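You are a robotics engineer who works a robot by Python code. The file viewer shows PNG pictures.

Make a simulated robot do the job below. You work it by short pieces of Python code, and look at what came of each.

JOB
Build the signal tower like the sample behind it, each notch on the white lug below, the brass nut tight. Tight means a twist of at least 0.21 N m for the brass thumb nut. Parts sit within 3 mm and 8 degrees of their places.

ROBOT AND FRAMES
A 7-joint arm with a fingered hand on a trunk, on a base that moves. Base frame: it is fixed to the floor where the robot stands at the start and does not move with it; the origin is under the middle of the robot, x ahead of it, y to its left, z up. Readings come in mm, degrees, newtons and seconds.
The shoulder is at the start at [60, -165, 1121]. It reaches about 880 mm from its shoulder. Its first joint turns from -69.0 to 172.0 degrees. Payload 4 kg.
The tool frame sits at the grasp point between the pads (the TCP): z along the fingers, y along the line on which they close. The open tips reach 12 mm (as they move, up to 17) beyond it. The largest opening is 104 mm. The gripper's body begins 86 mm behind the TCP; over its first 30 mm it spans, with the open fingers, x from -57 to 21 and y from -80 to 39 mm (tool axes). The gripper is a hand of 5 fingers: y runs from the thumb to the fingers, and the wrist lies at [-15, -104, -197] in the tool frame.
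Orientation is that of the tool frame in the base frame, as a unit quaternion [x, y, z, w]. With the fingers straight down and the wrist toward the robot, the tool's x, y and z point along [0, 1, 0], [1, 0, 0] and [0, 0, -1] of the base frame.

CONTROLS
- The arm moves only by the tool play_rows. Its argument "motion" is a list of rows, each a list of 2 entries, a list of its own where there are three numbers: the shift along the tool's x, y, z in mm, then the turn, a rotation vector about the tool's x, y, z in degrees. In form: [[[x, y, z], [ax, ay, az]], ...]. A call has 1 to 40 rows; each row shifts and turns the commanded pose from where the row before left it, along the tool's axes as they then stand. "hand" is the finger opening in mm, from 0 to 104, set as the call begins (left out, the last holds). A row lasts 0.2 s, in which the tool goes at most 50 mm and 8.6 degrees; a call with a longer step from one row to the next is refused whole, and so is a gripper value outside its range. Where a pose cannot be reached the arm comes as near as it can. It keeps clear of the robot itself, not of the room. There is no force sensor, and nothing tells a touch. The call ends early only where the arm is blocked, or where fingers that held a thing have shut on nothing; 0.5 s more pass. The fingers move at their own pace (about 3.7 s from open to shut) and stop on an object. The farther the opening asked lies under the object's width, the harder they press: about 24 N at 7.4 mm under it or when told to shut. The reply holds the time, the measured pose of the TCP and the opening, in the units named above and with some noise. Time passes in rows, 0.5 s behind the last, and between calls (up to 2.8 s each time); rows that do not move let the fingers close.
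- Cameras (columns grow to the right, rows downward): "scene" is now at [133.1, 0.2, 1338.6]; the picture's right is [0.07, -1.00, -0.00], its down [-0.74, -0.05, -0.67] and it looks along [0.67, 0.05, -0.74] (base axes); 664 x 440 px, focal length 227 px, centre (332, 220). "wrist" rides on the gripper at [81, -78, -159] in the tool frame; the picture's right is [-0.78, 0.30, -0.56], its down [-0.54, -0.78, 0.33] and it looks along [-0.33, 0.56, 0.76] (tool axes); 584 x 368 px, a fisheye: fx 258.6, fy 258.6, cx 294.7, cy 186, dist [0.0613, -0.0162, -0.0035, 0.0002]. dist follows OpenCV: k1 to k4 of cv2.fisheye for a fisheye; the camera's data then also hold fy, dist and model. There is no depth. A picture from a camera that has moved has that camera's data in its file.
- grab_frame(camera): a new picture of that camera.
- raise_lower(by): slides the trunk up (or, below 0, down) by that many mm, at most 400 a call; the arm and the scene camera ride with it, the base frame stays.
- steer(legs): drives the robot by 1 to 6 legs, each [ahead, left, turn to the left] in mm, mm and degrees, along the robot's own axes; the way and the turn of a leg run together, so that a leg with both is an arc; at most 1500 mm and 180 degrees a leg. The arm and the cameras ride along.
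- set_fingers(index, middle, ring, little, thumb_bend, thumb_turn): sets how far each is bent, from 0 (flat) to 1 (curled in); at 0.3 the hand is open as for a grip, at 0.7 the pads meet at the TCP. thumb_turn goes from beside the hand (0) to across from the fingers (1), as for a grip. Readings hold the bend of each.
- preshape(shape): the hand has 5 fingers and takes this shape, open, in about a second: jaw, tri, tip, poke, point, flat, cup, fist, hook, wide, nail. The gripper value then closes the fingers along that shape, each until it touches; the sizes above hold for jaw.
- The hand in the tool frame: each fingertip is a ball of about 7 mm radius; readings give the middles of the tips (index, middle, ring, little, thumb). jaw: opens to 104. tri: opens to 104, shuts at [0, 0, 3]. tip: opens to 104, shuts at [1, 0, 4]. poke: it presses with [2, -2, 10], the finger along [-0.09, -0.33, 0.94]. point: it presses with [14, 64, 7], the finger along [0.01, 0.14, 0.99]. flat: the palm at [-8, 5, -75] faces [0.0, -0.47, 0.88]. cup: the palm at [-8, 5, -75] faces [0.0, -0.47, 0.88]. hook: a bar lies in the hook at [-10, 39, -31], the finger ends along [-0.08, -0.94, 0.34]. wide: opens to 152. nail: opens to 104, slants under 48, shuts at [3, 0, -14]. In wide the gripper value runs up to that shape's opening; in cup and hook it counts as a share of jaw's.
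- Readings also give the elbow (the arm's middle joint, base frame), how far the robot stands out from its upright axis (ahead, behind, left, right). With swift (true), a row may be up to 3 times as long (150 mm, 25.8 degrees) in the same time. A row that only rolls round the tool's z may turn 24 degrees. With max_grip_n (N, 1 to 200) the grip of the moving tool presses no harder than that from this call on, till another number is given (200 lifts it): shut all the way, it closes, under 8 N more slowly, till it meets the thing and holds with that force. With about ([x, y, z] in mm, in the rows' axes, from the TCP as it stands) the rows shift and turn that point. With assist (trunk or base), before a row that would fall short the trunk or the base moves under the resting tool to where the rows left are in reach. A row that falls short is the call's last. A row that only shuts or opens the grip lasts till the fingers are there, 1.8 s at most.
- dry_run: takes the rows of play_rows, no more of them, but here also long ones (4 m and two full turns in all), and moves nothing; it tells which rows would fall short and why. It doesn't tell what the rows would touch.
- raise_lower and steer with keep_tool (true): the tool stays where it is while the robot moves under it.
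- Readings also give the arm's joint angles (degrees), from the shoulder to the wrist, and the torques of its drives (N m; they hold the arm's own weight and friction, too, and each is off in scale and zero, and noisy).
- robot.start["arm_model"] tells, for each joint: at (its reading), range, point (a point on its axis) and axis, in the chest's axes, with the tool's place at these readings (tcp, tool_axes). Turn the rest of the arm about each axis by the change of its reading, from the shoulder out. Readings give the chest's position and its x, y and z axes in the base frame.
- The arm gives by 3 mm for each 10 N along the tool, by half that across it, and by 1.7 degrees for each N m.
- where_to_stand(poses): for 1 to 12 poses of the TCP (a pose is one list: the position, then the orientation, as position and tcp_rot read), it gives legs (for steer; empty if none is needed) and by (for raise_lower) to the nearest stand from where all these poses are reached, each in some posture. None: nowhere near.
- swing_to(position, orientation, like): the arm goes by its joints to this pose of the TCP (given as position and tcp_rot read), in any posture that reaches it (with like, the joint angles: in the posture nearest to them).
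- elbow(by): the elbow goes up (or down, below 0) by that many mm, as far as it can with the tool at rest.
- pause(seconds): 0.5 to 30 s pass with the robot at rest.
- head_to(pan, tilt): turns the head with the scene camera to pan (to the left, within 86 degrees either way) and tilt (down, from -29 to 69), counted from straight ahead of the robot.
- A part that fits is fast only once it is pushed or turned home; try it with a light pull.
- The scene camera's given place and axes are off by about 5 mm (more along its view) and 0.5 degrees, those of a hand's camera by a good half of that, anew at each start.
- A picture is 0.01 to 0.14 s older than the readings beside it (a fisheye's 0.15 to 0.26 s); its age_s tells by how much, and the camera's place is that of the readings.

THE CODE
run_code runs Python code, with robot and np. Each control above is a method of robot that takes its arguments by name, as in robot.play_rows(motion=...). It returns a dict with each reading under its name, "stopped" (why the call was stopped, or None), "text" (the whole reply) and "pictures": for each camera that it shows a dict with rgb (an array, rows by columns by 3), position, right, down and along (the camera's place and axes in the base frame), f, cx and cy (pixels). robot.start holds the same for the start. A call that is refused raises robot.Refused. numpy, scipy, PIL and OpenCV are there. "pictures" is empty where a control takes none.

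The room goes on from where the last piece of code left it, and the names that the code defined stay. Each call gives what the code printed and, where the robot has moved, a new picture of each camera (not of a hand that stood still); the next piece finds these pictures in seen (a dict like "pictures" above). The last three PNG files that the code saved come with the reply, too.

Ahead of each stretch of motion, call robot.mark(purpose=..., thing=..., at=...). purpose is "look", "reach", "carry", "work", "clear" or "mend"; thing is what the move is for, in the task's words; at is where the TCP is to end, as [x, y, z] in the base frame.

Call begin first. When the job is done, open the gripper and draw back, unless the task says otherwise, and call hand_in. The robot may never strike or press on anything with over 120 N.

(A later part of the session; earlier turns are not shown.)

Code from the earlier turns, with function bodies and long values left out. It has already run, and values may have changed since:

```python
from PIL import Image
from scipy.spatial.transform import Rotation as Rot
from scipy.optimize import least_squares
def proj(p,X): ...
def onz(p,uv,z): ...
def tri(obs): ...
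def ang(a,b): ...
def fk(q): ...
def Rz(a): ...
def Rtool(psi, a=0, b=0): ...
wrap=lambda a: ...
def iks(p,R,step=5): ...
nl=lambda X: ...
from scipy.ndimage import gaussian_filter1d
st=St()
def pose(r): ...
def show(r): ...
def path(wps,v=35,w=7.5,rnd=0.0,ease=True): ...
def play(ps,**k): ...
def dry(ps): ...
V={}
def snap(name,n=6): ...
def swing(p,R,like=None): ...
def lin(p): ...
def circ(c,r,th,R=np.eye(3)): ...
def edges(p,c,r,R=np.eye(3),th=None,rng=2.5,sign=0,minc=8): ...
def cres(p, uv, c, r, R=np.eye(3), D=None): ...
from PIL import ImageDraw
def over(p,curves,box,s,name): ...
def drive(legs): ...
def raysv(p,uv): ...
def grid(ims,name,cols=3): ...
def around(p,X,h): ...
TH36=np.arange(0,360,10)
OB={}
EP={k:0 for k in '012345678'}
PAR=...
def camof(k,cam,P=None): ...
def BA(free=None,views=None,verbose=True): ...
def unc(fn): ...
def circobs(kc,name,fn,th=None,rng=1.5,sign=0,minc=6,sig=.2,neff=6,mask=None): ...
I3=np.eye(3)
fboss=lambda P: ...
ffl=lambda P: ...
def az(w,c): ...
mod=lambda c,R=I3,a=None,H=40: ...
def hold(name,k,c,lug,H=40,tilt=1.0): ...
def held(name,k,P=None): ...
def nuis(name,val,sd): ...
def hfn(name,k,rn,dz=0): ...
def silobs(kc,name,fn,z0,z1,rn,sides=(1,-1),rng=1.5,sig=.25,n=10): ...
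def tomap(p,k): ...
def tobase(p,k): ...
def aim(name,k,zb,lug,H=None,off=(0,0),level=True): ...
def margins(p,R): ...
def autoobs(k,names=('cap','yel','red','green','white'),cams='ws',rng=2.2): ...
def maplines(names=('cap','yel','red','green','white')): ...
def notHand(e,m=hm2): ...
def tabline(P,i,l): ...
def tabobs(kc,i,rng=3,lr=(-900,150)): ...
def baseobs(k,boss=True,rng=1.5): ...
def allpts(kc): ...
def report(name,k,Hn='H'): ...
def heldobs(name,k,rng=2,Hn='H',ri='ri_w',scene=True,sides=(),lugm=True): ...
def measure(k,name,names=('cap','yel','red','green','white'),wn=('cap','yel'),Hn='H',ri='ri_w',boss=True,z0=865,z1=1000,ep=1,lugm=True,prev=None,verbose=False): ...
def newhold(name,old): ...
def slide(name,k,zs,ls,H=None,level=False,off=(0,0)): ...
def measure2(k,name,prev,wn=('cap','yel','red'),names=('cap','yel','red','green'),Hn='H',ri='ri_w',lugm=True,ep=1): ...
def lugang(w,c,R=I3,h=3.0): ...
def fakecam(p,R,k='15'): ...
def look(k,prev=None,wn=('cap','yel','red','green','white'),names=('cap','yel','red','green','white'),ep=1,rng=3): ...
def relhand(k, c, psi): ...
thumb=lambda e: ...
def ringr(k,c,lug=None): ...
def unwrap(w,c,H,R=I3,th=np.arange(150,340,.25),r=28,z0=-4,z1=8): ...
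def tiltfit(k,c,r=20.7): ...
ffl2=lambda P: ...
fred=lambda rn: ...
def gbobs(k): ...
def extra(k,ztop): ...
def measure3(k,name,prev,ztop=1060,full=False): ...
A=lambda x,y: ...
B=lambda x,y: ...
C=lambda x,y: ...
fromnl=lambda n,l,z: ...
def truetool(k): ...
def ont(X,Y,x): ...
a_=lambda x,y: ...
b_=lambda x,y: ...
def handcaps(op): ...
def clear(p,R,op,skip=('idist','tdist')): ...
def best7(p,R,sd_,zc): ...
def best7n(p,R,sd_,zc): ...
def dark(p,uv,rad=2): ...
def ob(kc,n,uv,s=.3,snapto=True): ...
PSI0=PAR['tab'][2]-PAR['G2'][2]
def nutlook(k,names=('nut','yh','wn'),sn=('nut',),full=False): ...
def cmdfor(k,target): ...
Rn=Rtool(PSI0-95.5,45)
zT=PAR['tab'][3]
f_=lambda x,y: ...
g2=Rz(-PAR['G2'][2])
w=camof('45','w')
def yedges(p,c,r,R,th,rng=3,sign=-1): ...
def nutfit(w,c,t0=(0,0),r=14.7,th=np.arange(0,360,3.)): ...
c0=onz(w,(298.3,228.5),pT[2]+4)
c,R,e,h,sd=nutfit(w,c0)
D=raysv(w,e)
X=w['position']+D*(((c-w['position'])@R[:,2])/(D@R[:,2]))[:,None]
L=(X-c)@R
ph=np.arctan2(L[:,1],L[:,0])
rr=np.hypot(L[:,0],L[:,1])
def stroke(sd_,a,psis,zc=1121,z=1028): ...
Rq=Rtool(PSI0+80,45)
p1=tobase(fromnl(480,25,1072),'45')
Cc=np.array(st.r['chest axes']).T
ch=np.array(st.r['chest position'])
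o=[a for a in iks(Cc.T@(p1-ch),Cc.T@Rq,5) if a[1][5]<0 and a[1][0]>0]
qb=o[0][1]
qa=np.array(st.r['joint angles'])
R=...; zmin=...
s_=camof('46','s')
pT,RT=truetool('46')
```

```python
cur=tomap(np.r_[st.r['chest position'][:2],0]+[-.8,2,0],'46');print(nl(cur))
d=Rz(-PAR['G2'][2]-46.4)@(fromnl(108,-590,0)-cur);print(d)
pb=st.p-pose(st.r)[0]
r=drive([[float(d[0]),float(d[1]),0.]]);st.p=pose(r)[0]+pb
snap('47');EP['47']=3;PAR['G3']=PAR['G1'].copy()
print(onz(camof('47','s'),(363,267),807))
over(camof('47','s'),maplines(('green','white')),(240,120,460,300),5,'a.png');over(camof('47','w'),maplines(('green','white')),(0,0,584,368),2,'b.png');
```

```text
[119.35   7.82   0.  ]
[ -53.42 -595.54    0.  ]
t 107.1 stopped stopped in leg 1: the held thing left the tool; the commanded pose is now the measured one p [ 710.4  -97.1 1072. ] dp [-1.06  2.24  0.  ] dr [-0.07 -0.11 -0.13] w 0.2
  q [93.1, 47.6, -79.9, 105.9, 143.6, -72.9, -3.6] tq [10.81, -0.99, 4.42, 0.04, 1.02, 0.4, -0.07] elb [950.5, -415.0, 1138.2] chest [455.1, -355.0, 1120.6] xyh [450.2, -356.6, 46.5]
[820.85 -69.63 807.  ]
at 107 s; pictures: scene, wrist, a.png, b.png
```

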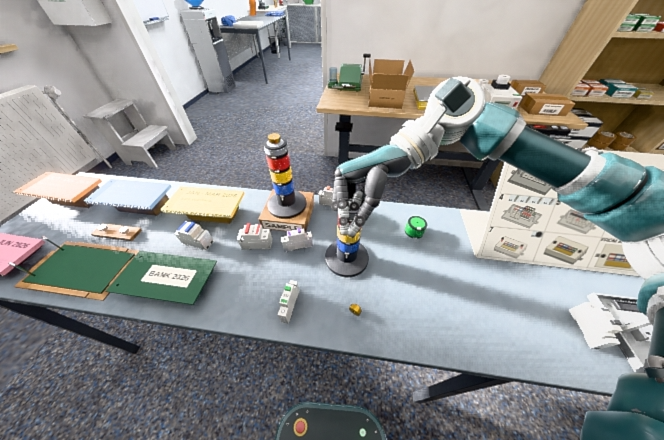

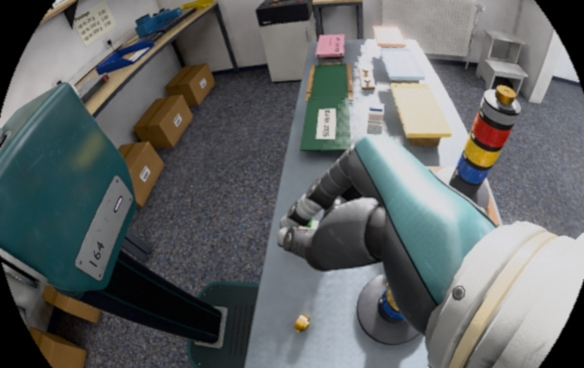

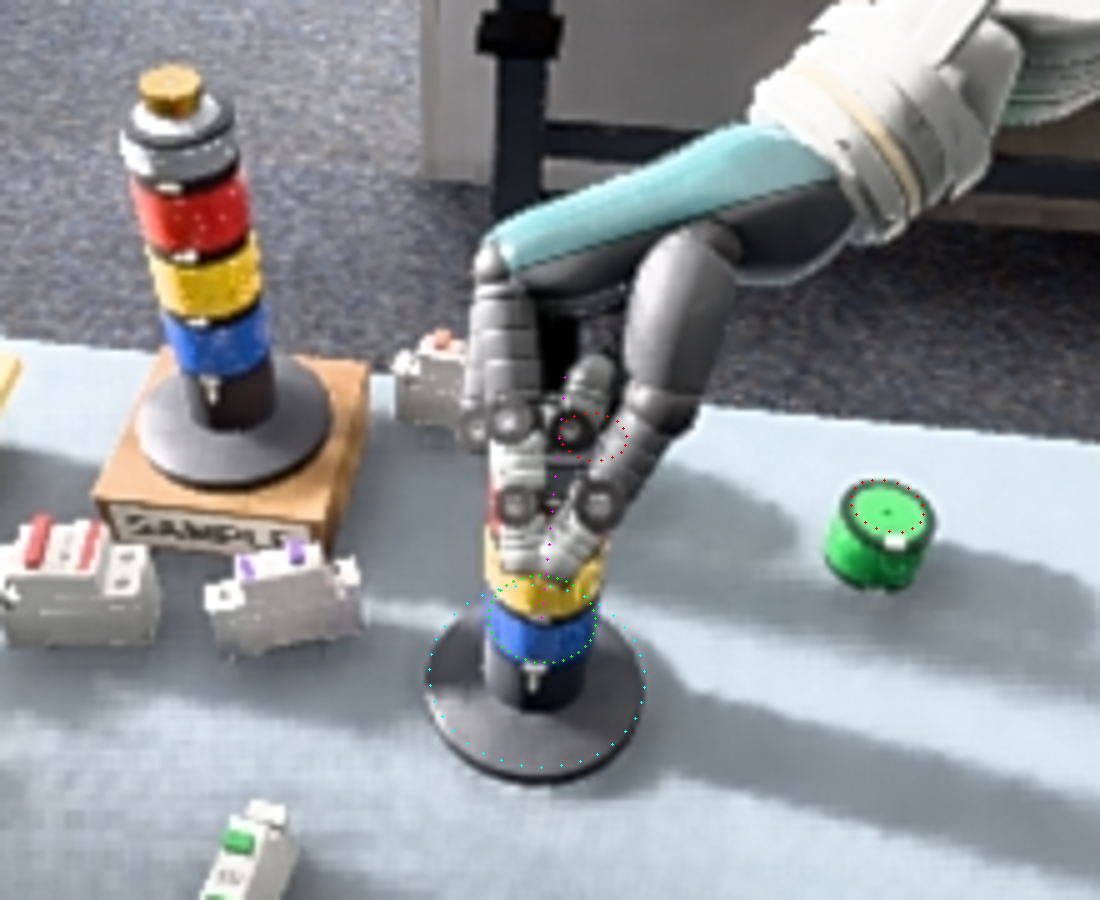

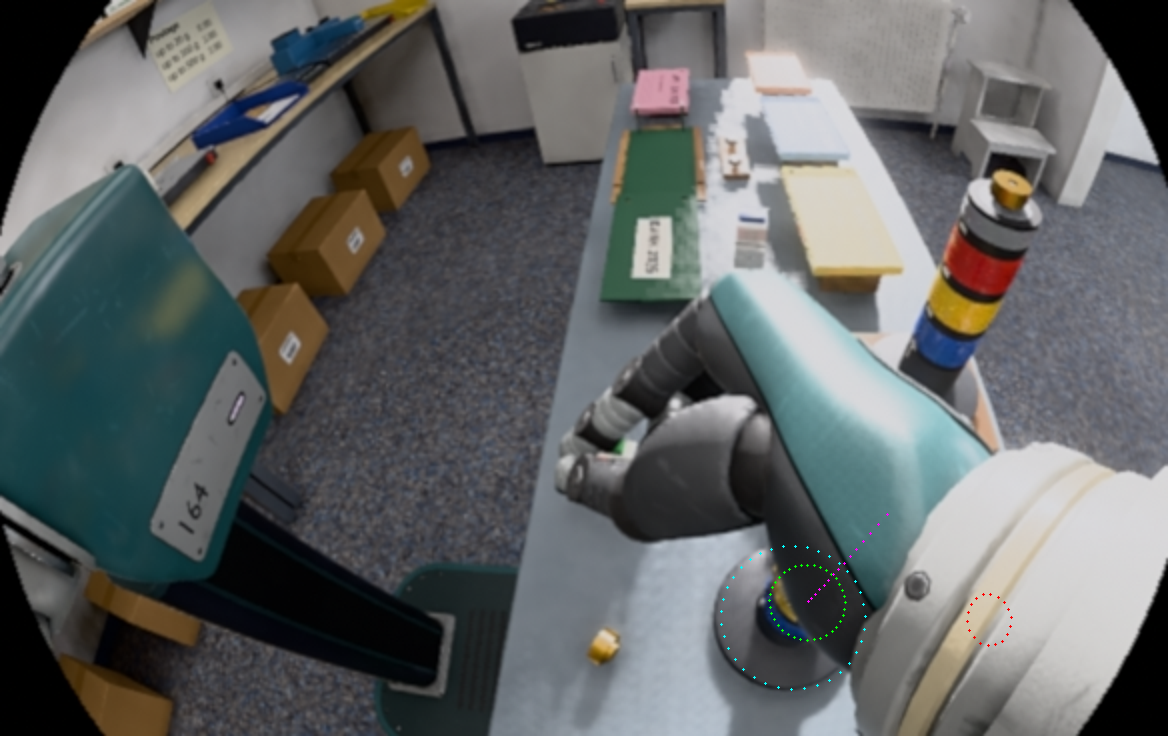

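```python
print(r['text'])
st.p,st.R=pose(r)
snap('48');EP['48']=3
def locate(k,ztop=1010,ep=3,freeG=False,scene=True,rng=2.5):
    if k not in V: snap(k)
    EP[k]=ep;vs=[(k,'w')]+([(k,'s')] if scene else [])
    for kc in vs: OB.setdefault(kc,{});PAR.setdefault(kc,np.zeros(7))
    for it in range(3):
        g=rng+2 if it==0 else 2
        tabobs((k,'w'),0,g)
        if scene:
            autoobs(k,('green',),'s');th=np.arange(0,360,5.);d=np.abs(wrap(th-az(camof(k,'s'),PAR['rod'])));circobs((k,'s'),'fl',ffl,th=th[(d>45)&(d<95)],sign=1,rng=2,sig=.25,neff=3);tabobs((k,'s'),1,g,(-880,-620))
        if it: extra(k,ztop)
        BA(free=vs+(['G%d'%ep] if freeG else []),views=[kc for kc in vs if OB[kc]],verbose=it==2)
PAR['G3']=PAR['G1']+[3,3,0]
gbobs_=gbobs;gbobs=lambda k:None
locate('48',freeG=True);gbobs=gbobs_
w=camof('48','w');s_=camof('48','s');X,e=tri([(w,(301.5,322.7)),(s_,(354.5,309))]);print(X,e,nl(X)-[0,0,zT])
grid([over(camof('47','w'),[],around(w,X,20),14,None),over(w,[],around(w,X,20),14,None),over(s_,[],around(s_,X,20),14,None)],'a.png')
```

```text
time: 107.1
position: [710.4, -97.1, 1072.0]
tcp_rot: [-0.256, 0.888, -0.107, -0.367]
width: 0.2
shape: tip
bend: [0.68, 0.97, 0.99, 1.0, 0.7, 1.0]
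fingertips: [[1.8, 4.4, 4.4], [-8.5, -3.6, -54.2], [-24.3, -8.2, -62.1], [-36.0, -8.1, -67.3], [-0.2, -5.7, 3.2]]
joint angles: [93.1, 47.6, -79.9, 105.9, 143.6, -72.9, -3.6]
joint torques: [10.81, -0.99, 4.42, 0.04, 1.02, 0.4, -0.07]
elbow: [950.5, -415.0, 1138.2]
trunk travel left (down, up): [-616.0, 294.0]
robot x, y, heading: [450.2, -356.6, 46.5]
stands out: [547.0, 240.0, 240.0, 477.0]
chest position: [455.1, -355.0, 1120.6]
chest axes: [[0.6889, 0.7248, -0.0025], [-0.7248, 0.6889, 0.0025], [0.0035, 0.0001, 1.0]]
head pan, tilt: [3.7, 47.6]
stopped in leg 1: the held thing left the tool; the commanded pose is now the measured one
s green ok [-0.   0.7] 20.8 0.16 44 | 
chi2 3.6 n (129, 17)
s green ok [0. 0.] 20.8 0.16 44 | 
chi2 8.8 n (173, 17)
s green ok [0. 0.] 20.9 0.16 44 | 
chi2 7.5 n (172, 17)
('48', 'w') [-0.15  0.02 -0.26  0.02 -0.01 -0.01 -0.07] +- [0.65 0.67 0.63 0.14 0.12 0.14 0.22] ('rms', np.float64(0.3))
('48', 's') [ 0.09 -0.01  0.08 -0.01  0.02 -0.    0.  ] +- [0.57 0.56 0.59 0.07 0.08 0.09 1.  ] ('rms', np.float64(0.2))
G3 [16.27  4.1   0.28] +- [1.   1.1  0.16] 
[ 730.63 -133.13  811.1 ] [0.2, 0.2] [ 447.21 -592.91   13.98]
at 107 s; pictures: a.png
```

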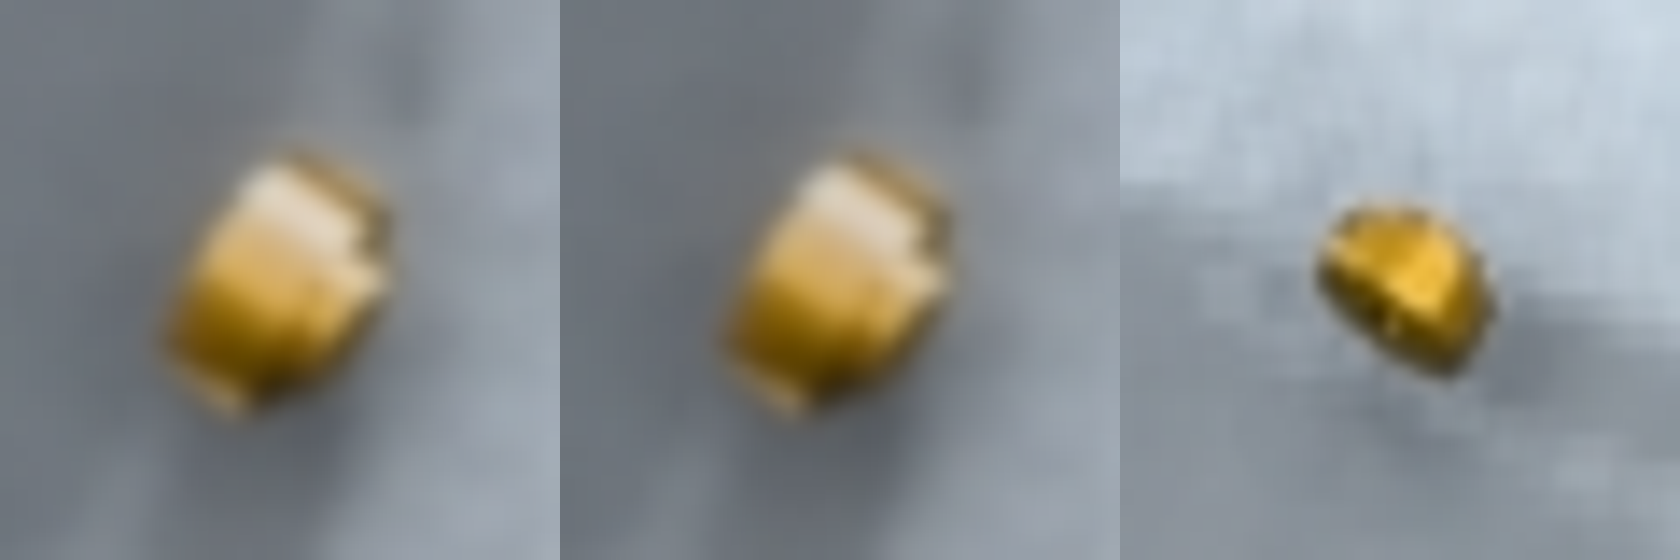

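```python
def nutR(phi,el=0):  # z of the result runs from collar to top
    return Rz(phi)@Rot.from_euler('y',-90+el,degrees=True).as_matrix()
def nutmodel(cd,R,t=12,h=4.5,rc=8.5): z=R[:,2];return [circ(cd+z*t/2,14.7,TH36,R),circ(cd-z*t/2,14.7,TH36,R),circ(cd-z*(t/2+h),rc,TH36,R)]
b=around(w,X,20);P1=onz(w,(b[0]+168/14-.5,b[1]+345/14-.5),812);P2=onz(w,(b[0]+275/14-.5,b[1]+152/14-.5),812);phi=ang(P1,P2)[0]-90;print(phi,phi-PAR['tab'][2])
cd=np.r_[X[:2],zT+14.5]
grid([over(w,nutmodel(cd,nutR(phi)),around(w,X,20),14,None),over(s_,nutmodel(cd,nutR(phi)),around(s_,X,20),14,None)],'a.png')
pn=tobase(cd,'48');Cc=np.array(st.r['chest axes']).T
for dz in(0,60,120):
    print(dz,[(a,[(round(x[0]),x[1].round().tolist()) for x in iks(Cc.T@(pn-st.r['chest position']-[0,0,dz]),Cc.T@Rtool(phi+90,a),5)[:1]]) for a in(-45,-35,-25,-15,40)])
```

```text
20.816878514208554 -21.774213366783748
0 [(-45, []), (-35, []), (-25, []), (-15, []), (40, [(31, [81.0, 57.0, -109.0, 113.0, 131.0, -41.0, -27.0])])]
60 [(-45, [(4, [-37.0, -2.0, -20.0, 140.0, -3.0, -50.0, -71.0])]), (-35, [(2, [-31.0, -2.0, -17.0, 142.0, 3.0, -65.0, -68.0])]), (-25, [(3, [-24.0, -3.0, -13.0, 141.0, 10.0, -79.0, -63.0])]), (-15, [(5, [-17.0, -3.0, -9.0, 139.0, 18.0, -91.0, -57.0])]), (40, [(37, [65.0, 55.0, -99.0, 107.0, 125.0, -42.0, -30.0])])]
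120 [(-45, [(14, [-39.0, -3.0, -16.0, 130.0, 2.0, -39.0, -76.0])]), (-35, [(12, [-34.0, -3.0, -14.0, 132.0, 7.0, -53.0, -72.0])]), (-25, [(12, [-28.0, -3.0, -11.0, 132.0, 13.0, -67.0, -68.0])]), (-15, [(13, [-22.0, -3.0, -8.0, 131.0, 19.0, -79.0, -63.0])]), (40, [(45, [46.0, 51.0, -82.0, 99.0, 115.0, -48.0, -32.0])])]
at 107 s; pictures: a.png
```

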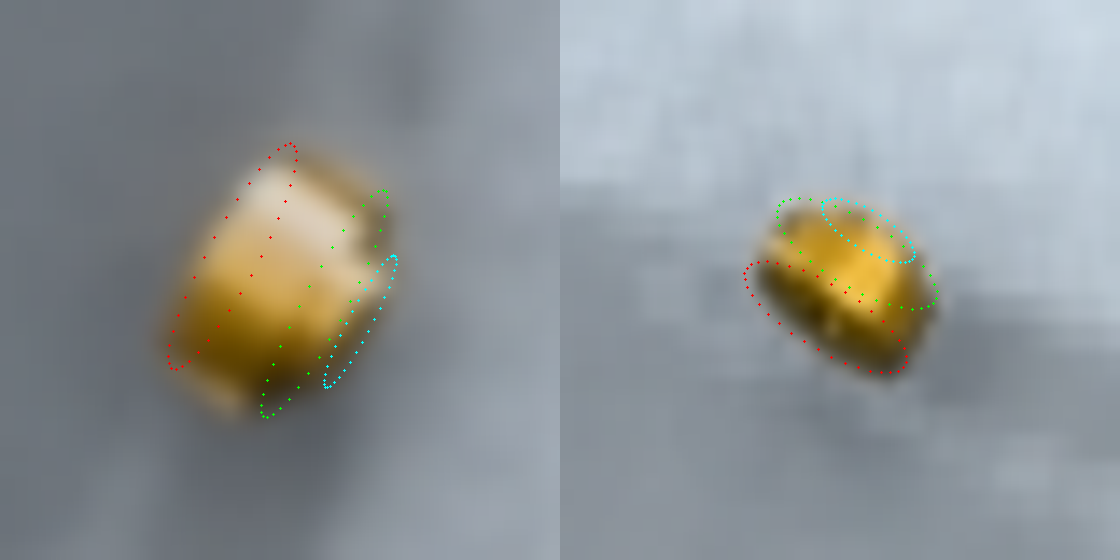

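```python
phi=18.5;uf=Rz(phi)[:,0];Rf=Rtool(phi+90-PAR['G3'][2],18);tm=np.array([.8,-.6,3.8])
def tipat(k,s,h): return cmdfor(k,np.r_[cd[:2],zT+h]+uf*s-Rf@tm)
robot.mark(purpose='mend',thing='brass nut',at=[float(x) for x in tipat('48',0,23).round()])
ps=path([(tipat('48',-32,70),Rf),(tipat('48',-25,23.5),Rf)],v=32,w=6,rnd=.3);dry(ps)
r=play(ps);snap('49');EP['49']=3
OB['49','w']={};tabobs(('49','w'),0,4);gbobs('49');BA(free=[('49','w')],views=[('49','w')])
w=camof('49','w');pT,RT=truetool('49');print(Rz(phi).T@(pT+RT@tm-np.r_[cd[:2],zT]))
grid([over(w,nutmodel(cd,nutR(phi)),around(w,cd,55),6,None),over(camof('49','s'),nutmodel(cd,nutR(phi)),around(camof('49','s'),cd,30),11,None)],'a.png')
```

```text
every row is in reach
fingertips at the last pose, as now bent (base frame): [[686.0, -141.0, 820.0], [717.0, -139.0, 873.0], [735.0, -137.0, 875.0], [746.0, -134.0, 877.0], [692.0, -149.0, 820.0]]
t 110.3 stopped None p [ 692.7 -144.   821.3] dp [-0.34  0.63 -2.04] dr [ 0.07  0.08 -0.05] w 0.2
  q [77.4, 60.8, -101.3, 133.7, 78.4, -38.4, 15.1] tq [8.31, -0.1, 2.96, 2.15, 0.28, 0.62, 0.03] elb [943.1, -494.7, 1078.1] chest [453.9, -355.5, 1121.4] xyh [450.1, -356.5, 46.5]
chi2 10.3 n (38, 7)
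('49', 'w') [-1.42 -0.63 -0.09 -0.09  0.14  0.15 -0.02] +- [0.46 0.58 0.56 0.11 0.11 0.12 0.18] ('rms', np.float64(0.3))
[-26.81  -1.1   22.31]
at 110 s; pictures: scene, wrist, a.png
```

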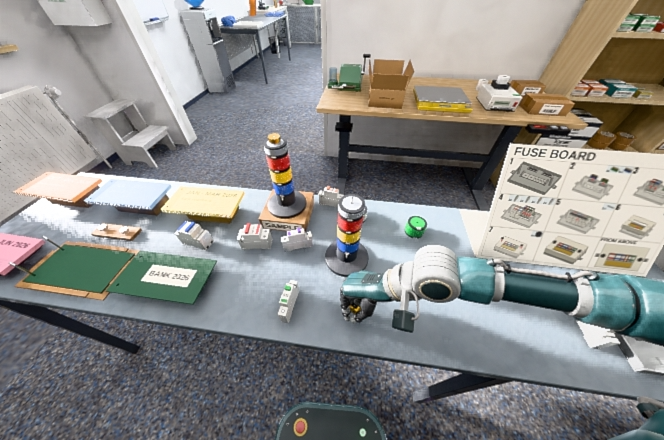

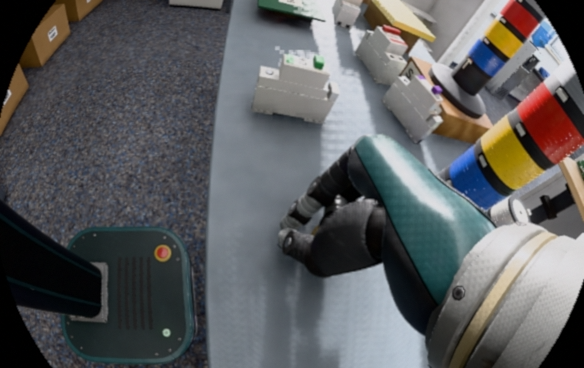

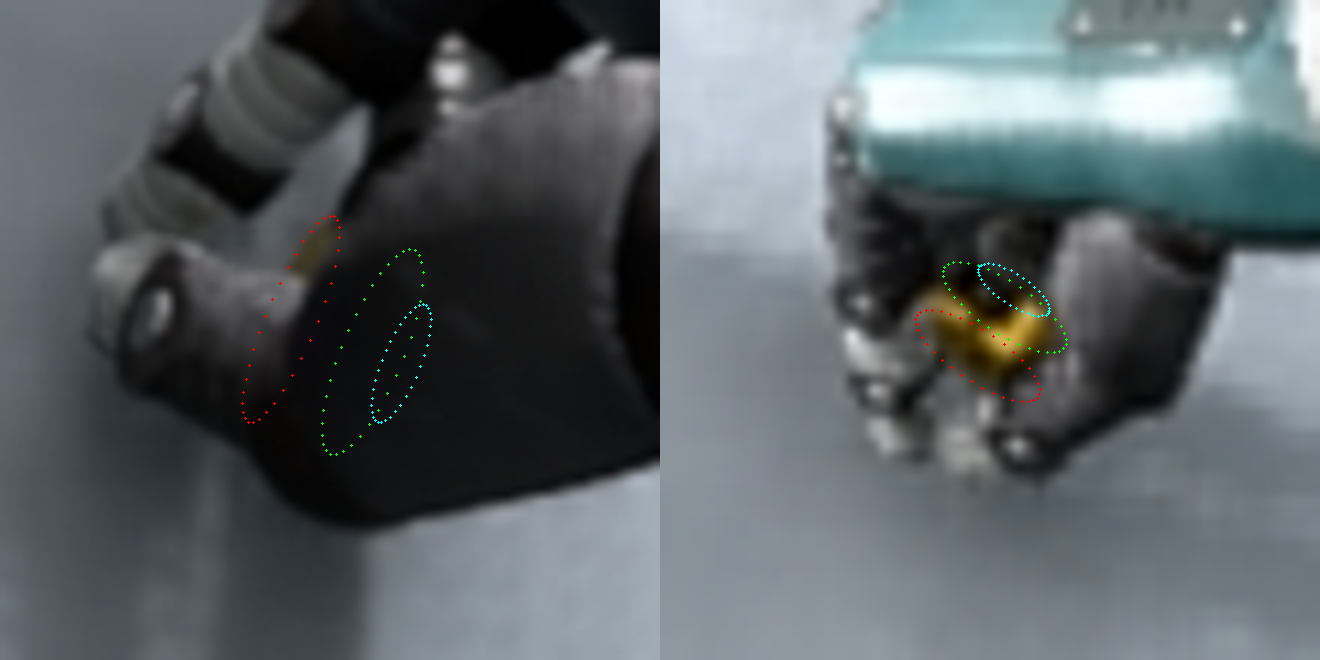

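```python
ps=[(tipat('49',s,h),Rf) for s,h in[(-21,23.3),(-15,23.5),(-11,23.5),(-7,23.8),(-3,24),(.5,24.3),(1.5,30),(6,44),(12,54)]]
r=play(ps);snap('50');EP['50']=3
w=camof('50','w');c2=np.r_[cd[:2],zT+16.3]+uf*22
grid([over(w,[circ(c2,14.7,TH36)],around(w,c2,55),6,None),over(camof('50','s'),[circ(c2,14.7,TH36)],around(camof('50','s'),c2,30),11,None)],'a.png')
```

```text
t 113.1 stopped None p [ 729.3 -130.3  854.1] dp [-0.25  1.16 -0.93] dr [ 0.16  0.21 -0.07] w 0.2
  q [82.9, 62.4, -99.1, 129.4, 92.7, -41.7, 4.8] tq [8.1, -0.8, 3.47, 1.88, 0.27, 0.82, -0.09] elb [942.2, -499.4, 1098.4] chest [454.0, -355.5, 1121.6] xyh [450.1, -356.5, 46.5]
at 113 s; pictures: scene, wrist, a.png
```

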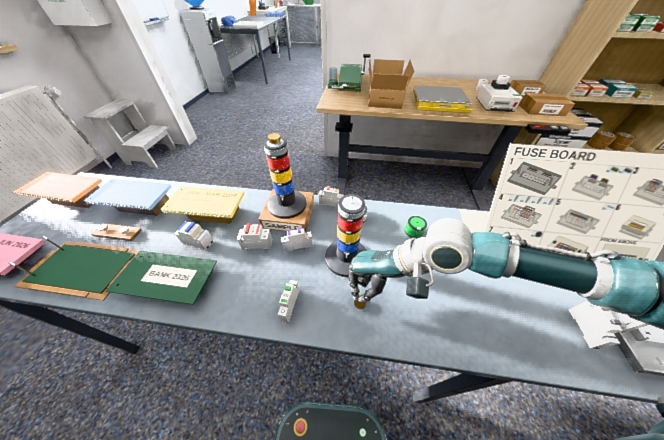

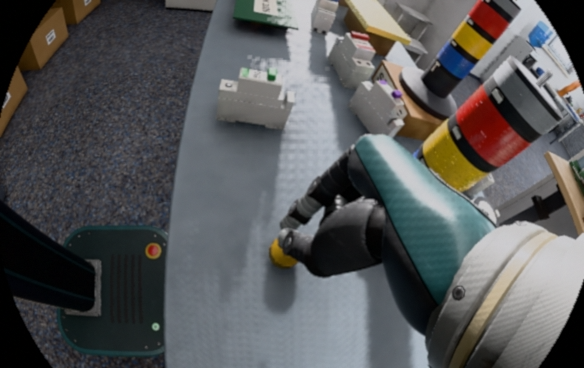

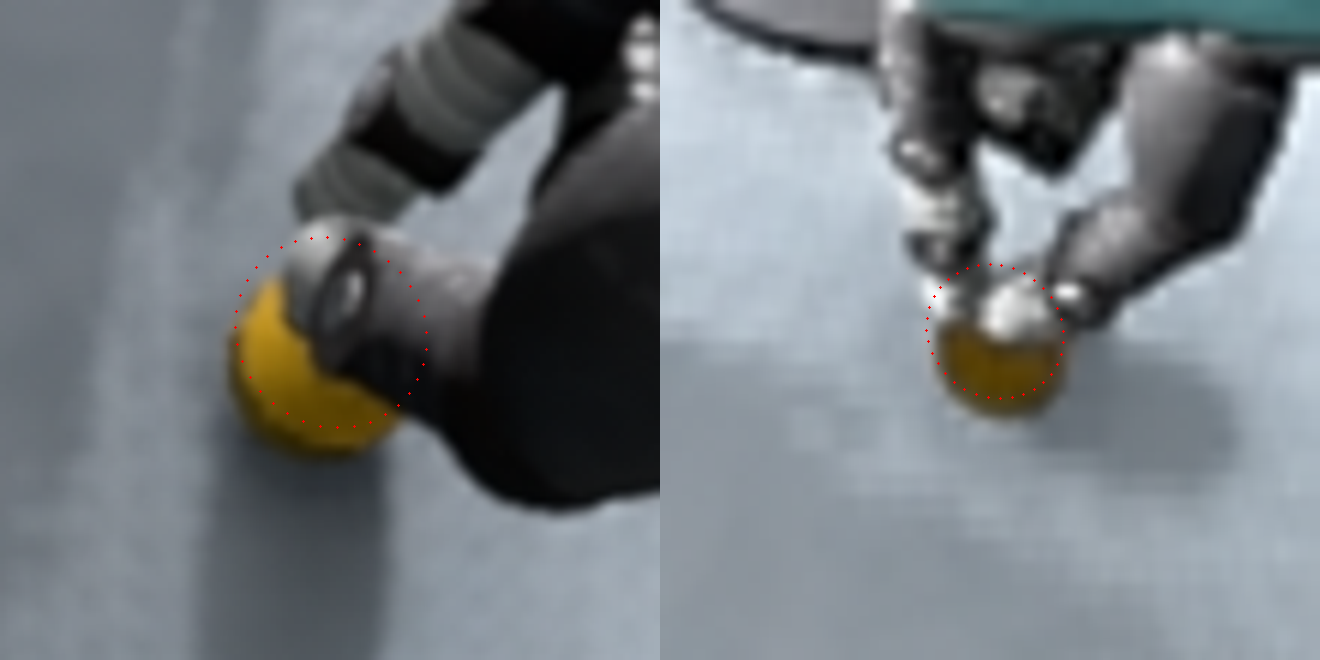

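```python
robot.mark(purpose='reach',thing='brass nut',at=[float(x) for x in tobase(c2-[0,0,2],'50').round()])
r=show(robot.preshape(shape='tri'));print(r['fingertips'])
snap('51');EP['51']=3;OB['51','w']={};tabobs(('51','w'),0,4);gbobs('51');BA(free=[('51','w')],views=[('51','w')])
autoobs('51',('green',),'s');w=camof('51','w');s_=camof('51','s')
uw=dark(w,proj(w,c2),4);us=dark(s_,proj(s_,c2),2);print(tri([(w,uw),(s_,us)]),c2);c2=onz(w,uw,zT+16.3);print(c2)
grid([over(w,nutmodel(c2-[0,0,6],I3),around(w,c2,30),11,None),over(s_,nutmodel(c2-[0,0,6],I3),around(s_,c2,30),11,None)],'a.png')
for psi in(110,125,140,155,170): print(psi,[margins(tobase(c2,'51'),Rtool(psi,a)) for a in(0,)])
```

```text
t 114.0 stopped None p [ 729.3 -130.3  854.1] dp [-0.25  1.16 -0.93] dr [ 0.16  0.21 -0.07] w 91.8
  q [82.9, 62.4, -99.1, 129.4, 92.7, -41.7, 4.8] tq [8.48, -0.33, 3.68, 2.03, 0.4, 0.77, 0.0] elb [942.2, -499.4, 1098.4] chest [454.0, -355.5, 1121.6] xyh [450.1, -356.5, 46.5]
[[8.5, 58.0, 3.1], [-9.5, 51.0, 3.6], [-25.6, -6.2, -57.2], [-37.0, -8.1, -61.8], [-0.1, -58.8, 2.6]]
chi2 14.0 n (44, 7)
('51', 'w') [-1.19  0.3   0.49  0.18  0.15  0.05 -0.26] +- [0.54 0.59 0.61 0.11 0.11 0.12 0.17] ('rms', np.float64(0.5))
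s green ok [-0.1  0. ] 20.9 0.15 44 | 
(array([ 752.11, -127.63,  816.1 ]), [1.0, 1.0]) [ 751.49 -126.15  813.41]
[ 752.67 -125.6   813.41]
110 [(9, array([ 106.,   53., -134.,  135.,   50.,  -28.,   37.]), array([ 947., -450., 1168.]))]
125 [(14, array([ 107.,   52., -133.,  130.,   79.,  -24.,   -2.]), array([ 947., -446., 1170.]))]
140 [(19, array([ 100.,   53., -124.,  125.,  103.,  -33.,  -37.]), array([ 950., -446., 1147.]))]
155 [(24, array([  98.,   50., -121.,  120.,  116.,  -41.,  -60.]), array([ 951., -428., 1144.]))]
170 [(29, array([  91.,   48., -111.,  115.,  119.,  -54.,  -73.]), array([ 951., -414., 1117.]))]
at 115 s; pictures: scene, wrist, a.png
```

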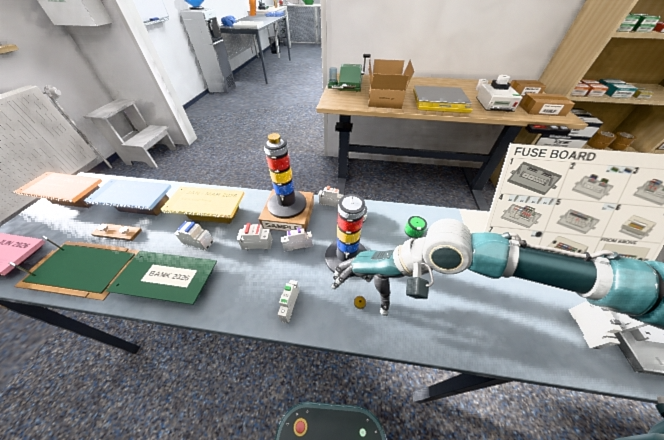

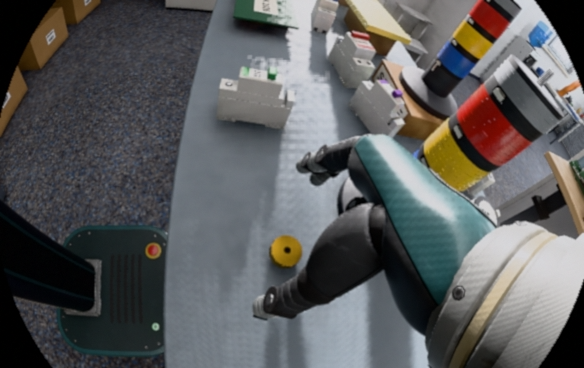

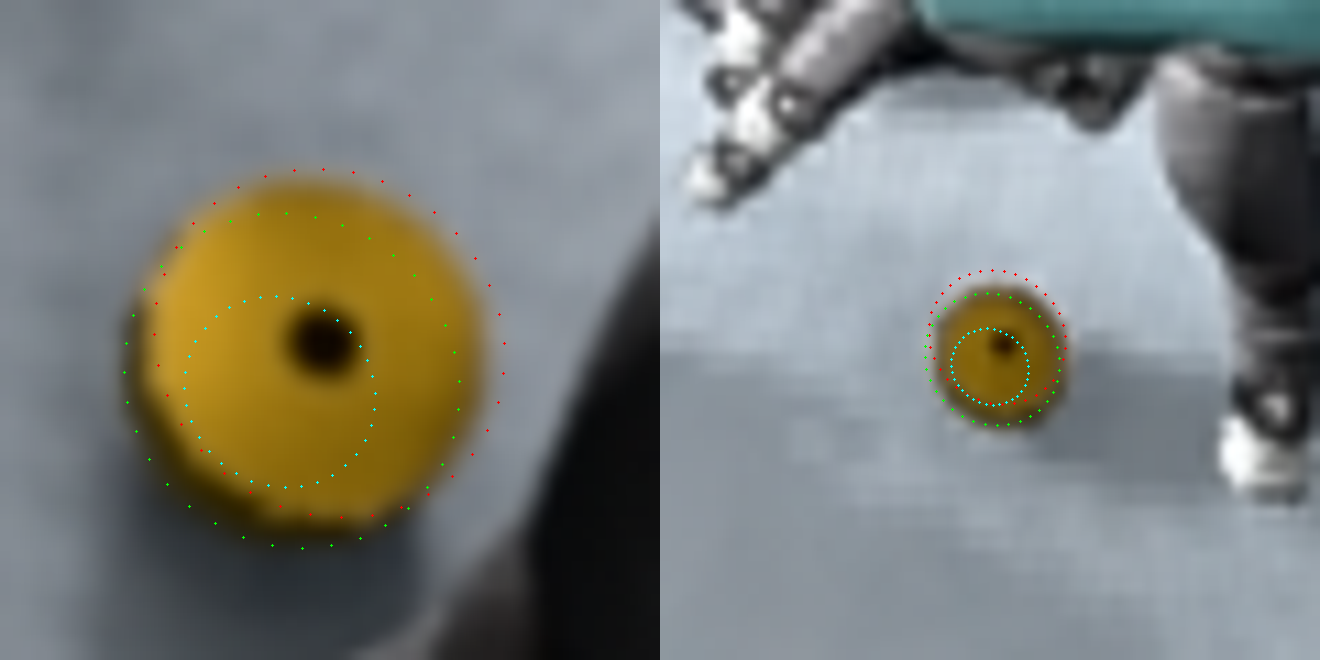

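```python
import inspect
snap('52');EP['52']=3
w=camof('52','w');s=camof('52','s')
Image.fromarray(w['rgb']).resize((1168,736),Image.BICUBIC).save('a.png')
Image.fromarray(s['rgb']).resize((1328,880),Image.BICUBIC).save('b.png')
print(proj(w,c2),proj(s,c2))
grid([over(w,[],around(w,c2,40),8,None),over(s,[],around(s,c2,20),16,None)],'c.png',2)
```

```text
[287.3  247.21] [359.21 300.11]
at 115 s; pictures: a.png, b.png, c.png
```

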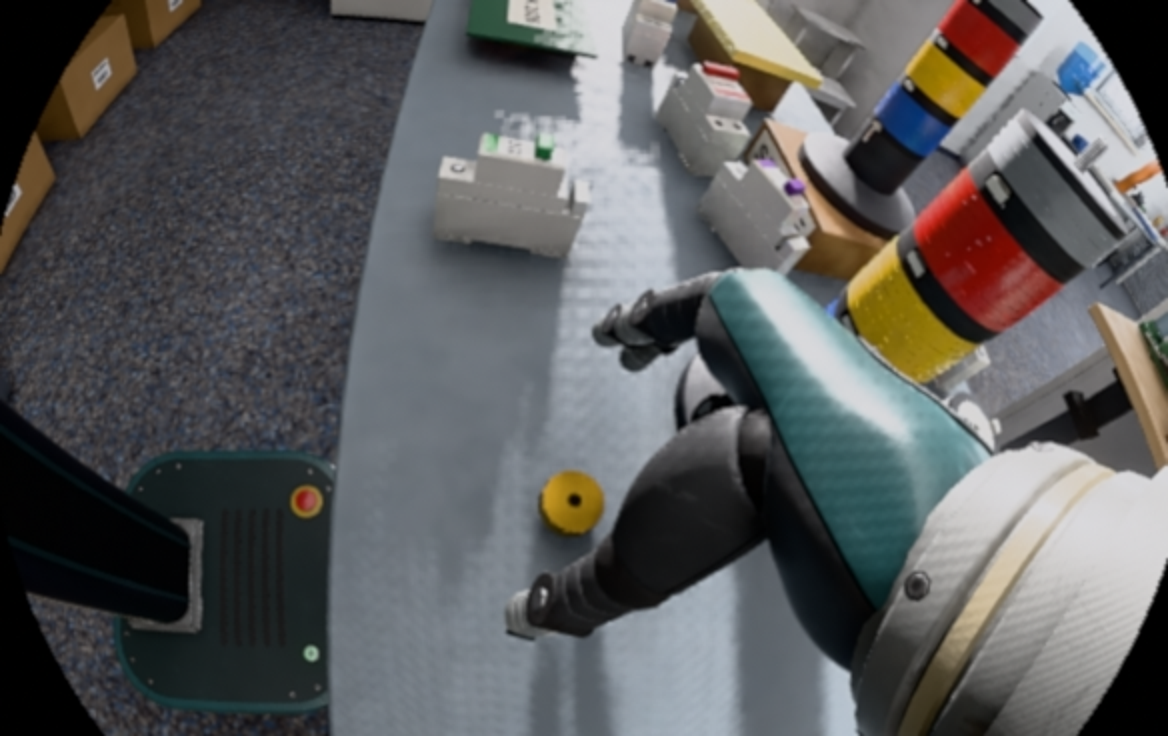

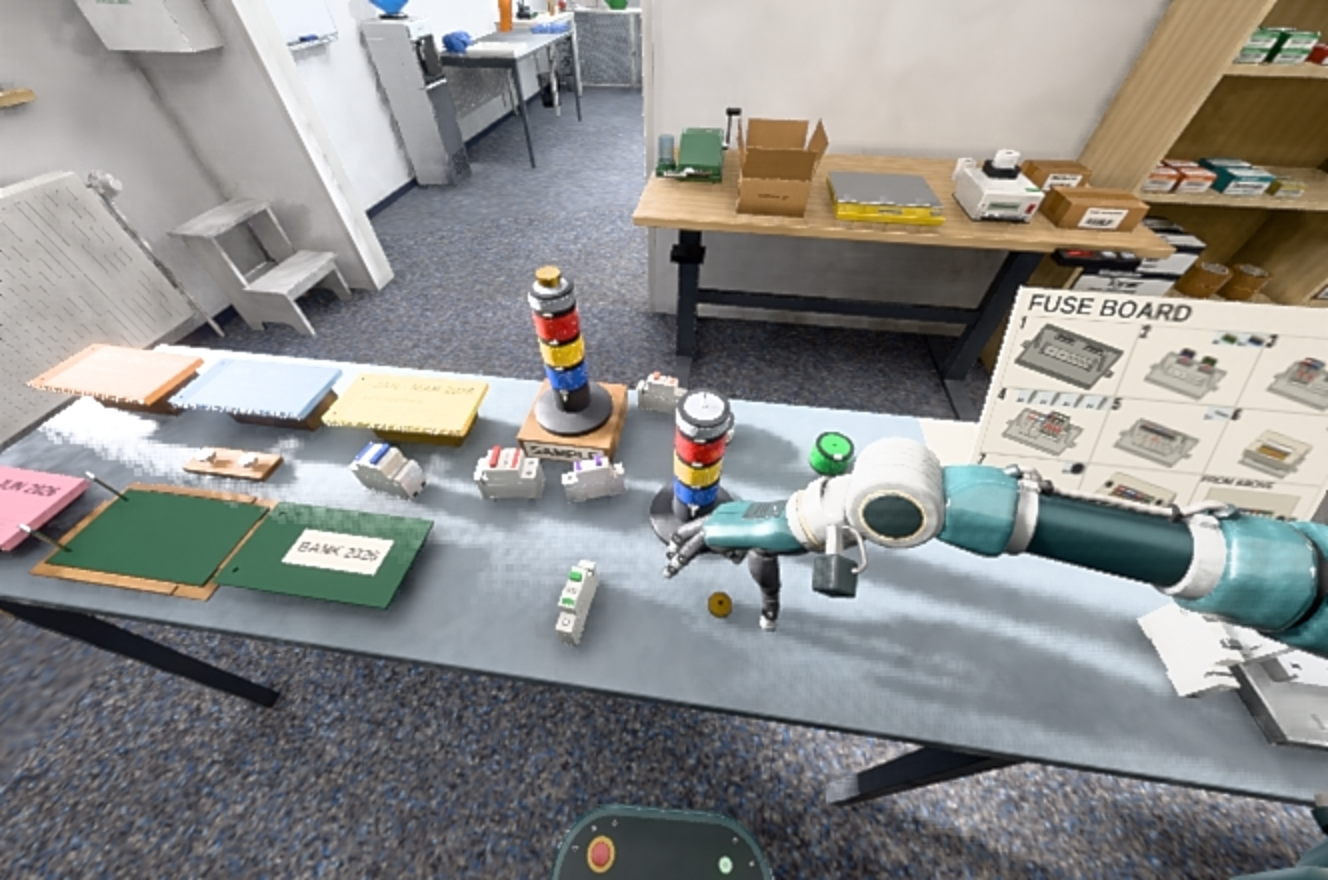

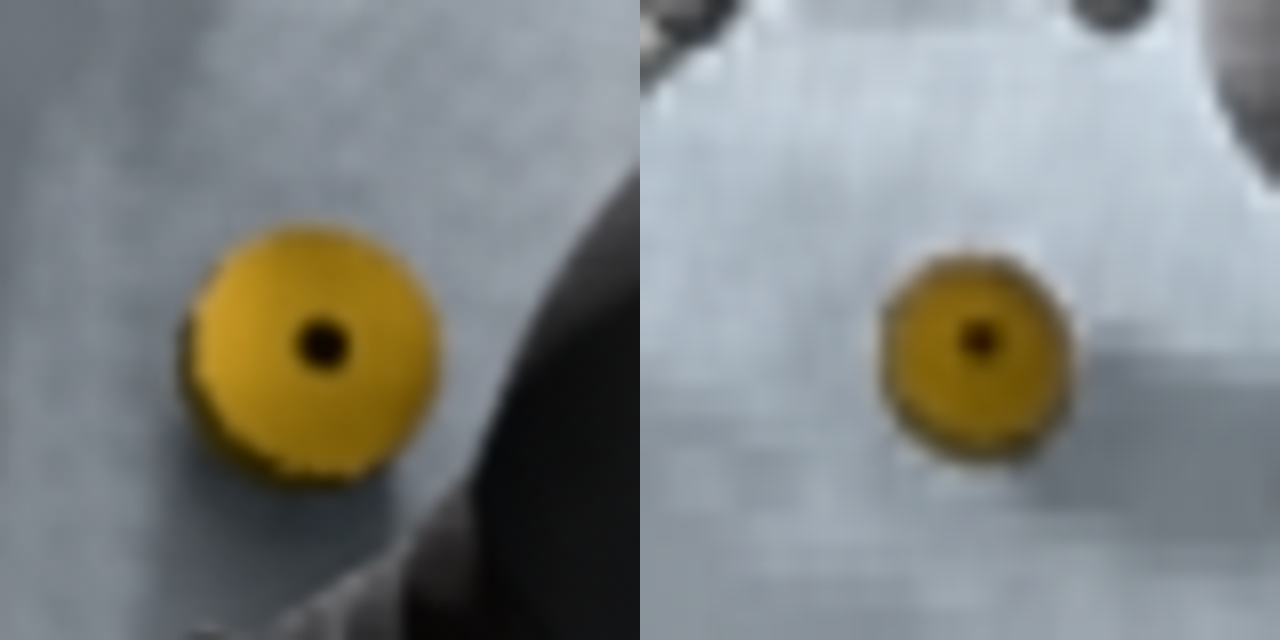

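```python
print(list(V.keys()))
import cv2
def brass(p):
    a=p['rgb'].astype(float);hsv=cv2.cvtColor(p['rgb'],cv2.COLOR_RGB2HSV)
    return hsv
ims=[]
for k in list(V.keys())[-12:]:
    im=Image.fromarray(V[k]['w']['rgb']).crop((200,130,380,310)).resize((450,450),Image.BICUBIC);ImageDraw.Draw(im).text((5,5),k,fill='red');ims.append(im)
grid(ims,'a.png',4)
b=around(w,c2,24);a=w['rgb'][b[1]:b[3],b[0]:b[2]].astype(float)
g=a[...,0];g=np.clip((g-gaussian_filter1d(gaussian_filter1d(g,2,axis=0),2,axis=1))*10+128,0,255).astype(np.uint8)
Image.fromarray(g).resize((768,768),Image.BICUBIC).save('b.png')
```

```text
['0', '1', '2', '3', '4', '5', '6', '7', '8', '9', '10', '11', '12', '13', '14', '15', '16', '17', '18', '19', '20', '21', '22', '23', '24', '25', '26', '27', '28', '29', '30', '31', '32', '33', '34', '35', '36', '37', '38', '39', '40', '41', '42', '43', '44', '45', '46', '47', '48', '49', '50', '51', '52']
at 115 s; pictures: a.png, b.png
```

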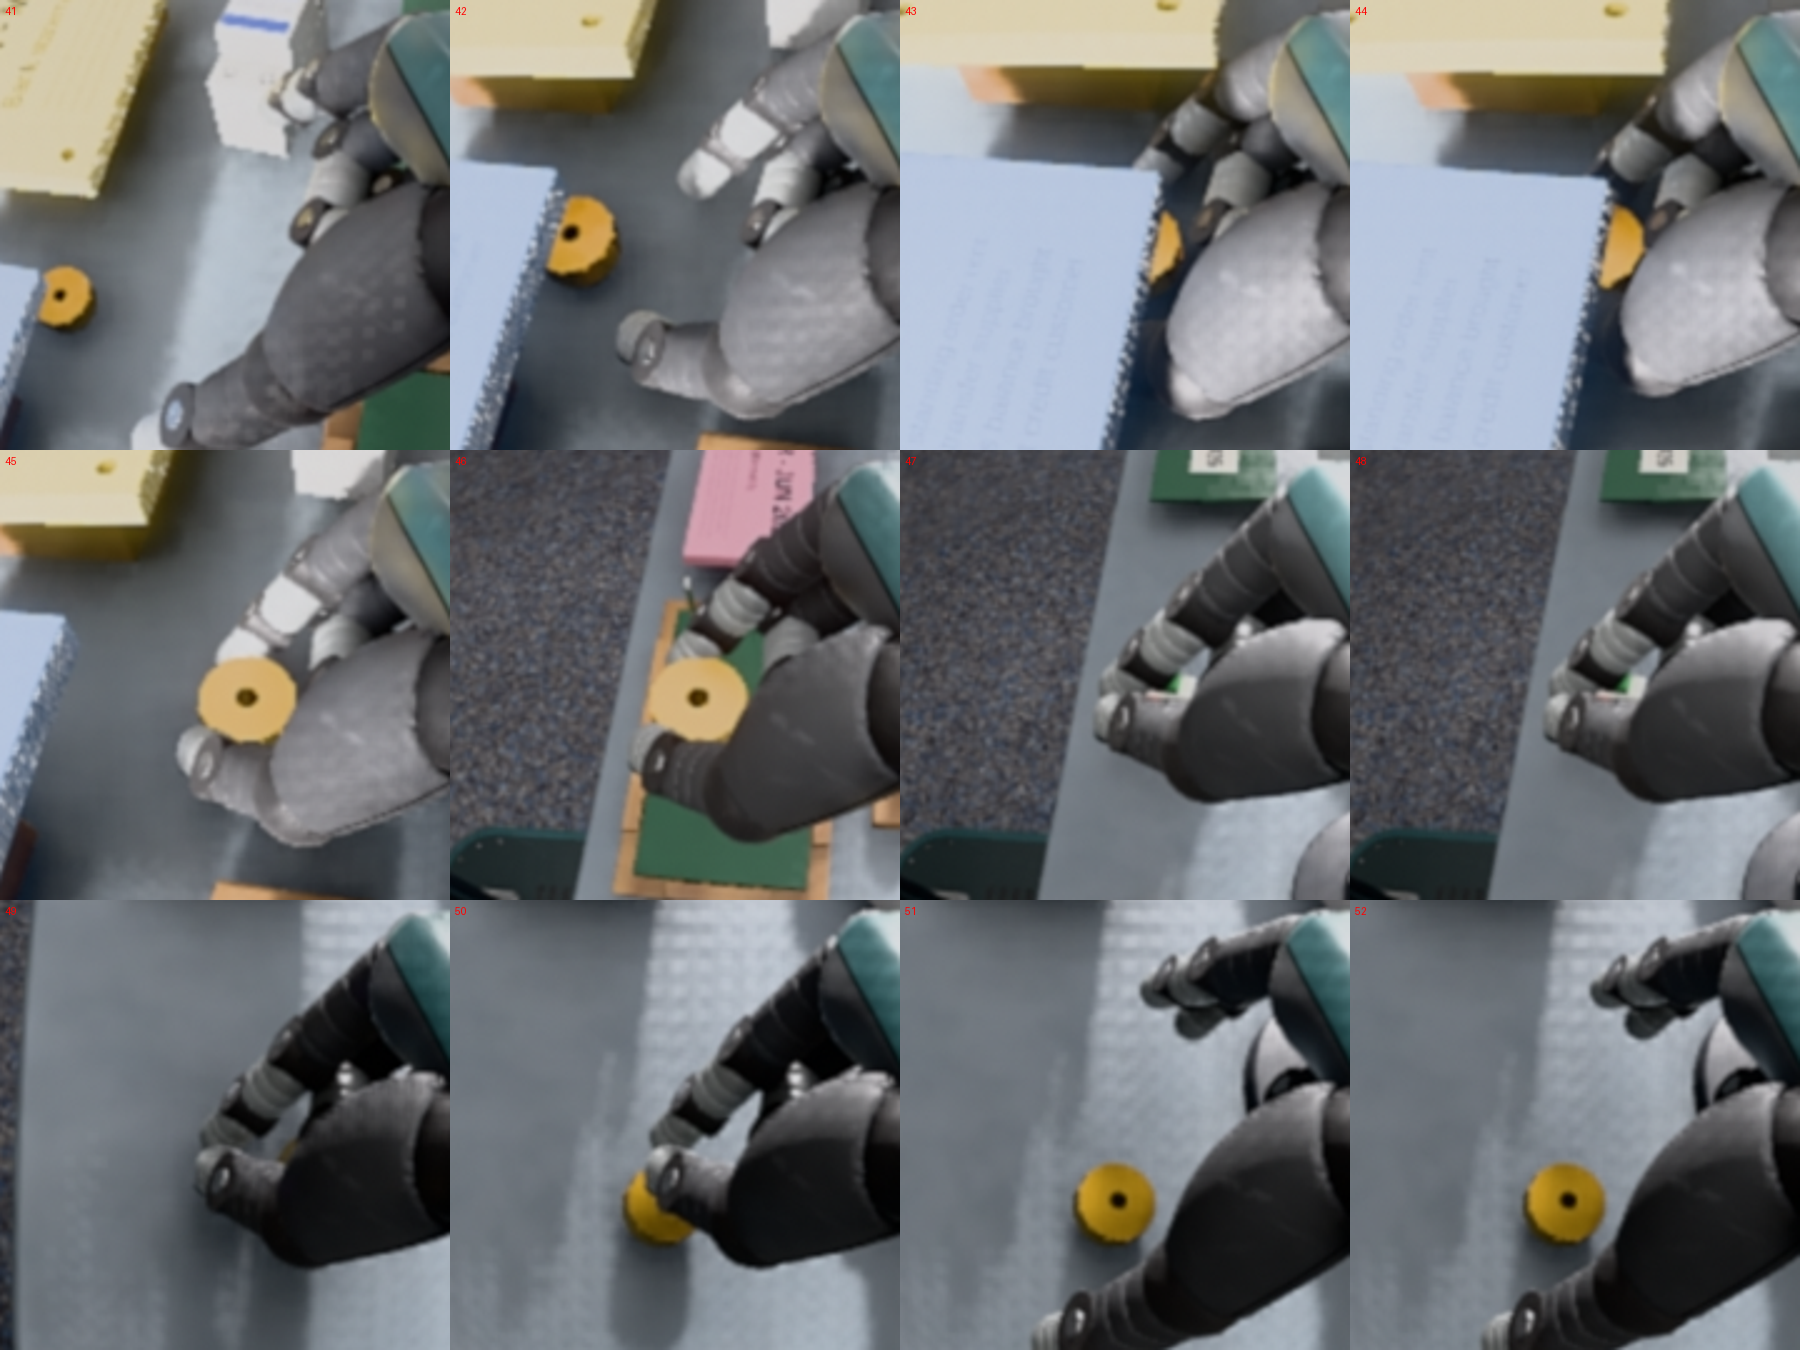

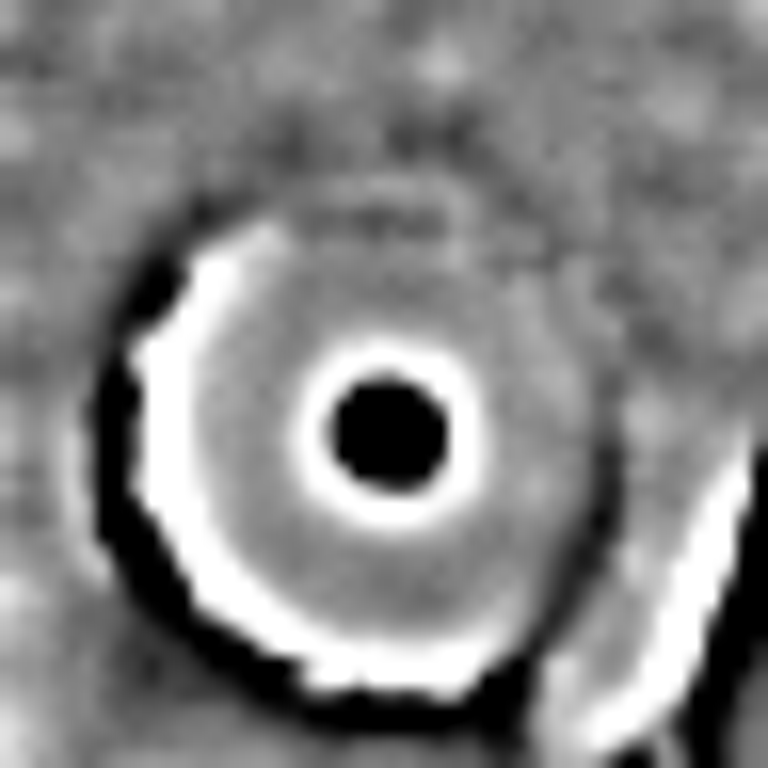

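```python
for p in (w,s):
    d=c2-p['position'];print(np.linalg.norm(d),np.degrees(np.arccos(-d[2]/np.linalg.norm(d))))
ims=[]
for up in (0,1):
    for p,h,sc in ((w,24,12),(s,12,24)):
        uv=dark(p,proj(p,c2),3 if p is w else 1.5);c=onz(p,uv,813.4)
        dz=4.5 if up else 0
        cur=[circ(c-[0,0,dz],14.7,TH36,I3),circ(c-[0,0,dz+11.5],14.7,TH36,I3),circ(c-[0,0,0 if up else 16],8.5,TH36,I3)]
        ims.append(over(p,cur,around(p,c2,h),sc,None));print(c)
grid(ims,'a.png',2)
ims=[]
for k in ('47','48','49','50'):
    EP.setdefault(k,3);p=camof(k,'s');ims.append(over(p,[],around(p,c2,20),12,None))
grid(ims,'b.png',4)
```

```text
232.8346864710911 22.384622852401453
573.983304837383 23.45978477729171
[ 754.25 -126.96  813.4 ]
Traceback (most recent call last):
  File "code107", line 6, in <module>
    uv=dark(p,proj(p,c2),3 if p is w else 1.5);c=onz(p,uv,813.4)
  File "code86", line 3, in dark
    g=cv2.GaussianBlur(lin(p).mean(2),(0,0),.7)-cv2.GaussianBlur(lin(p).mean(2),(0,0),1.6);x,y=int(round(uv[0])),int(round(uv[1]));a=g[y-rad:y+rad+1,x-rad:x+rad+1];j,i=np.unravel_index(a.argmin(),a.shape);x+=i-rad;y+=j-rad
                                                                                                                                     ~^^^^^^^^^^^^^^^^^^^^^^^^^^^^^
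TypeError: slice indices must be integers or None or have an __index__ method
at 115 s; pictures: none, as the robot has not moved
```

```python
ims=[]
for up in (0,1):
    for p,h,sc in ((w,24,12),(s,12,24)):
        uv=dark(p,proj(p,c2),3 if p is w else 2);c=onz(p,uv,813.4)
        dz=4.5 if up else 0
        cur=[circ(c-[0,0,dz],14.7,TH36,I3),circ(c-[0,0,dz+11.5],14.7,TH36,I3),circ(c-[0,0,0 if up else 16],8.5,TH36,I3)]
        ims.append(over(p,cur,around(p,c2,h),sc,None));print(c)
grid(ims,'a.png',2)
ims=[]
for k in ('47','48','49','50'):
    EP.setdefault(k,3);p=camof(k,'s');ims.append(over(p,[],around(p,c2,20),12,None))
grid(ims,'b.png',4)
```

```text
[ 754.25 -126.96  813.4 ]
[ 752.54 -127.86  813.4 ]
[ 754.25 -126.96  813.4 ]
[ 752.54 -127.86  813.4 ]
at 115 s; pictures: a.png, b.png
```

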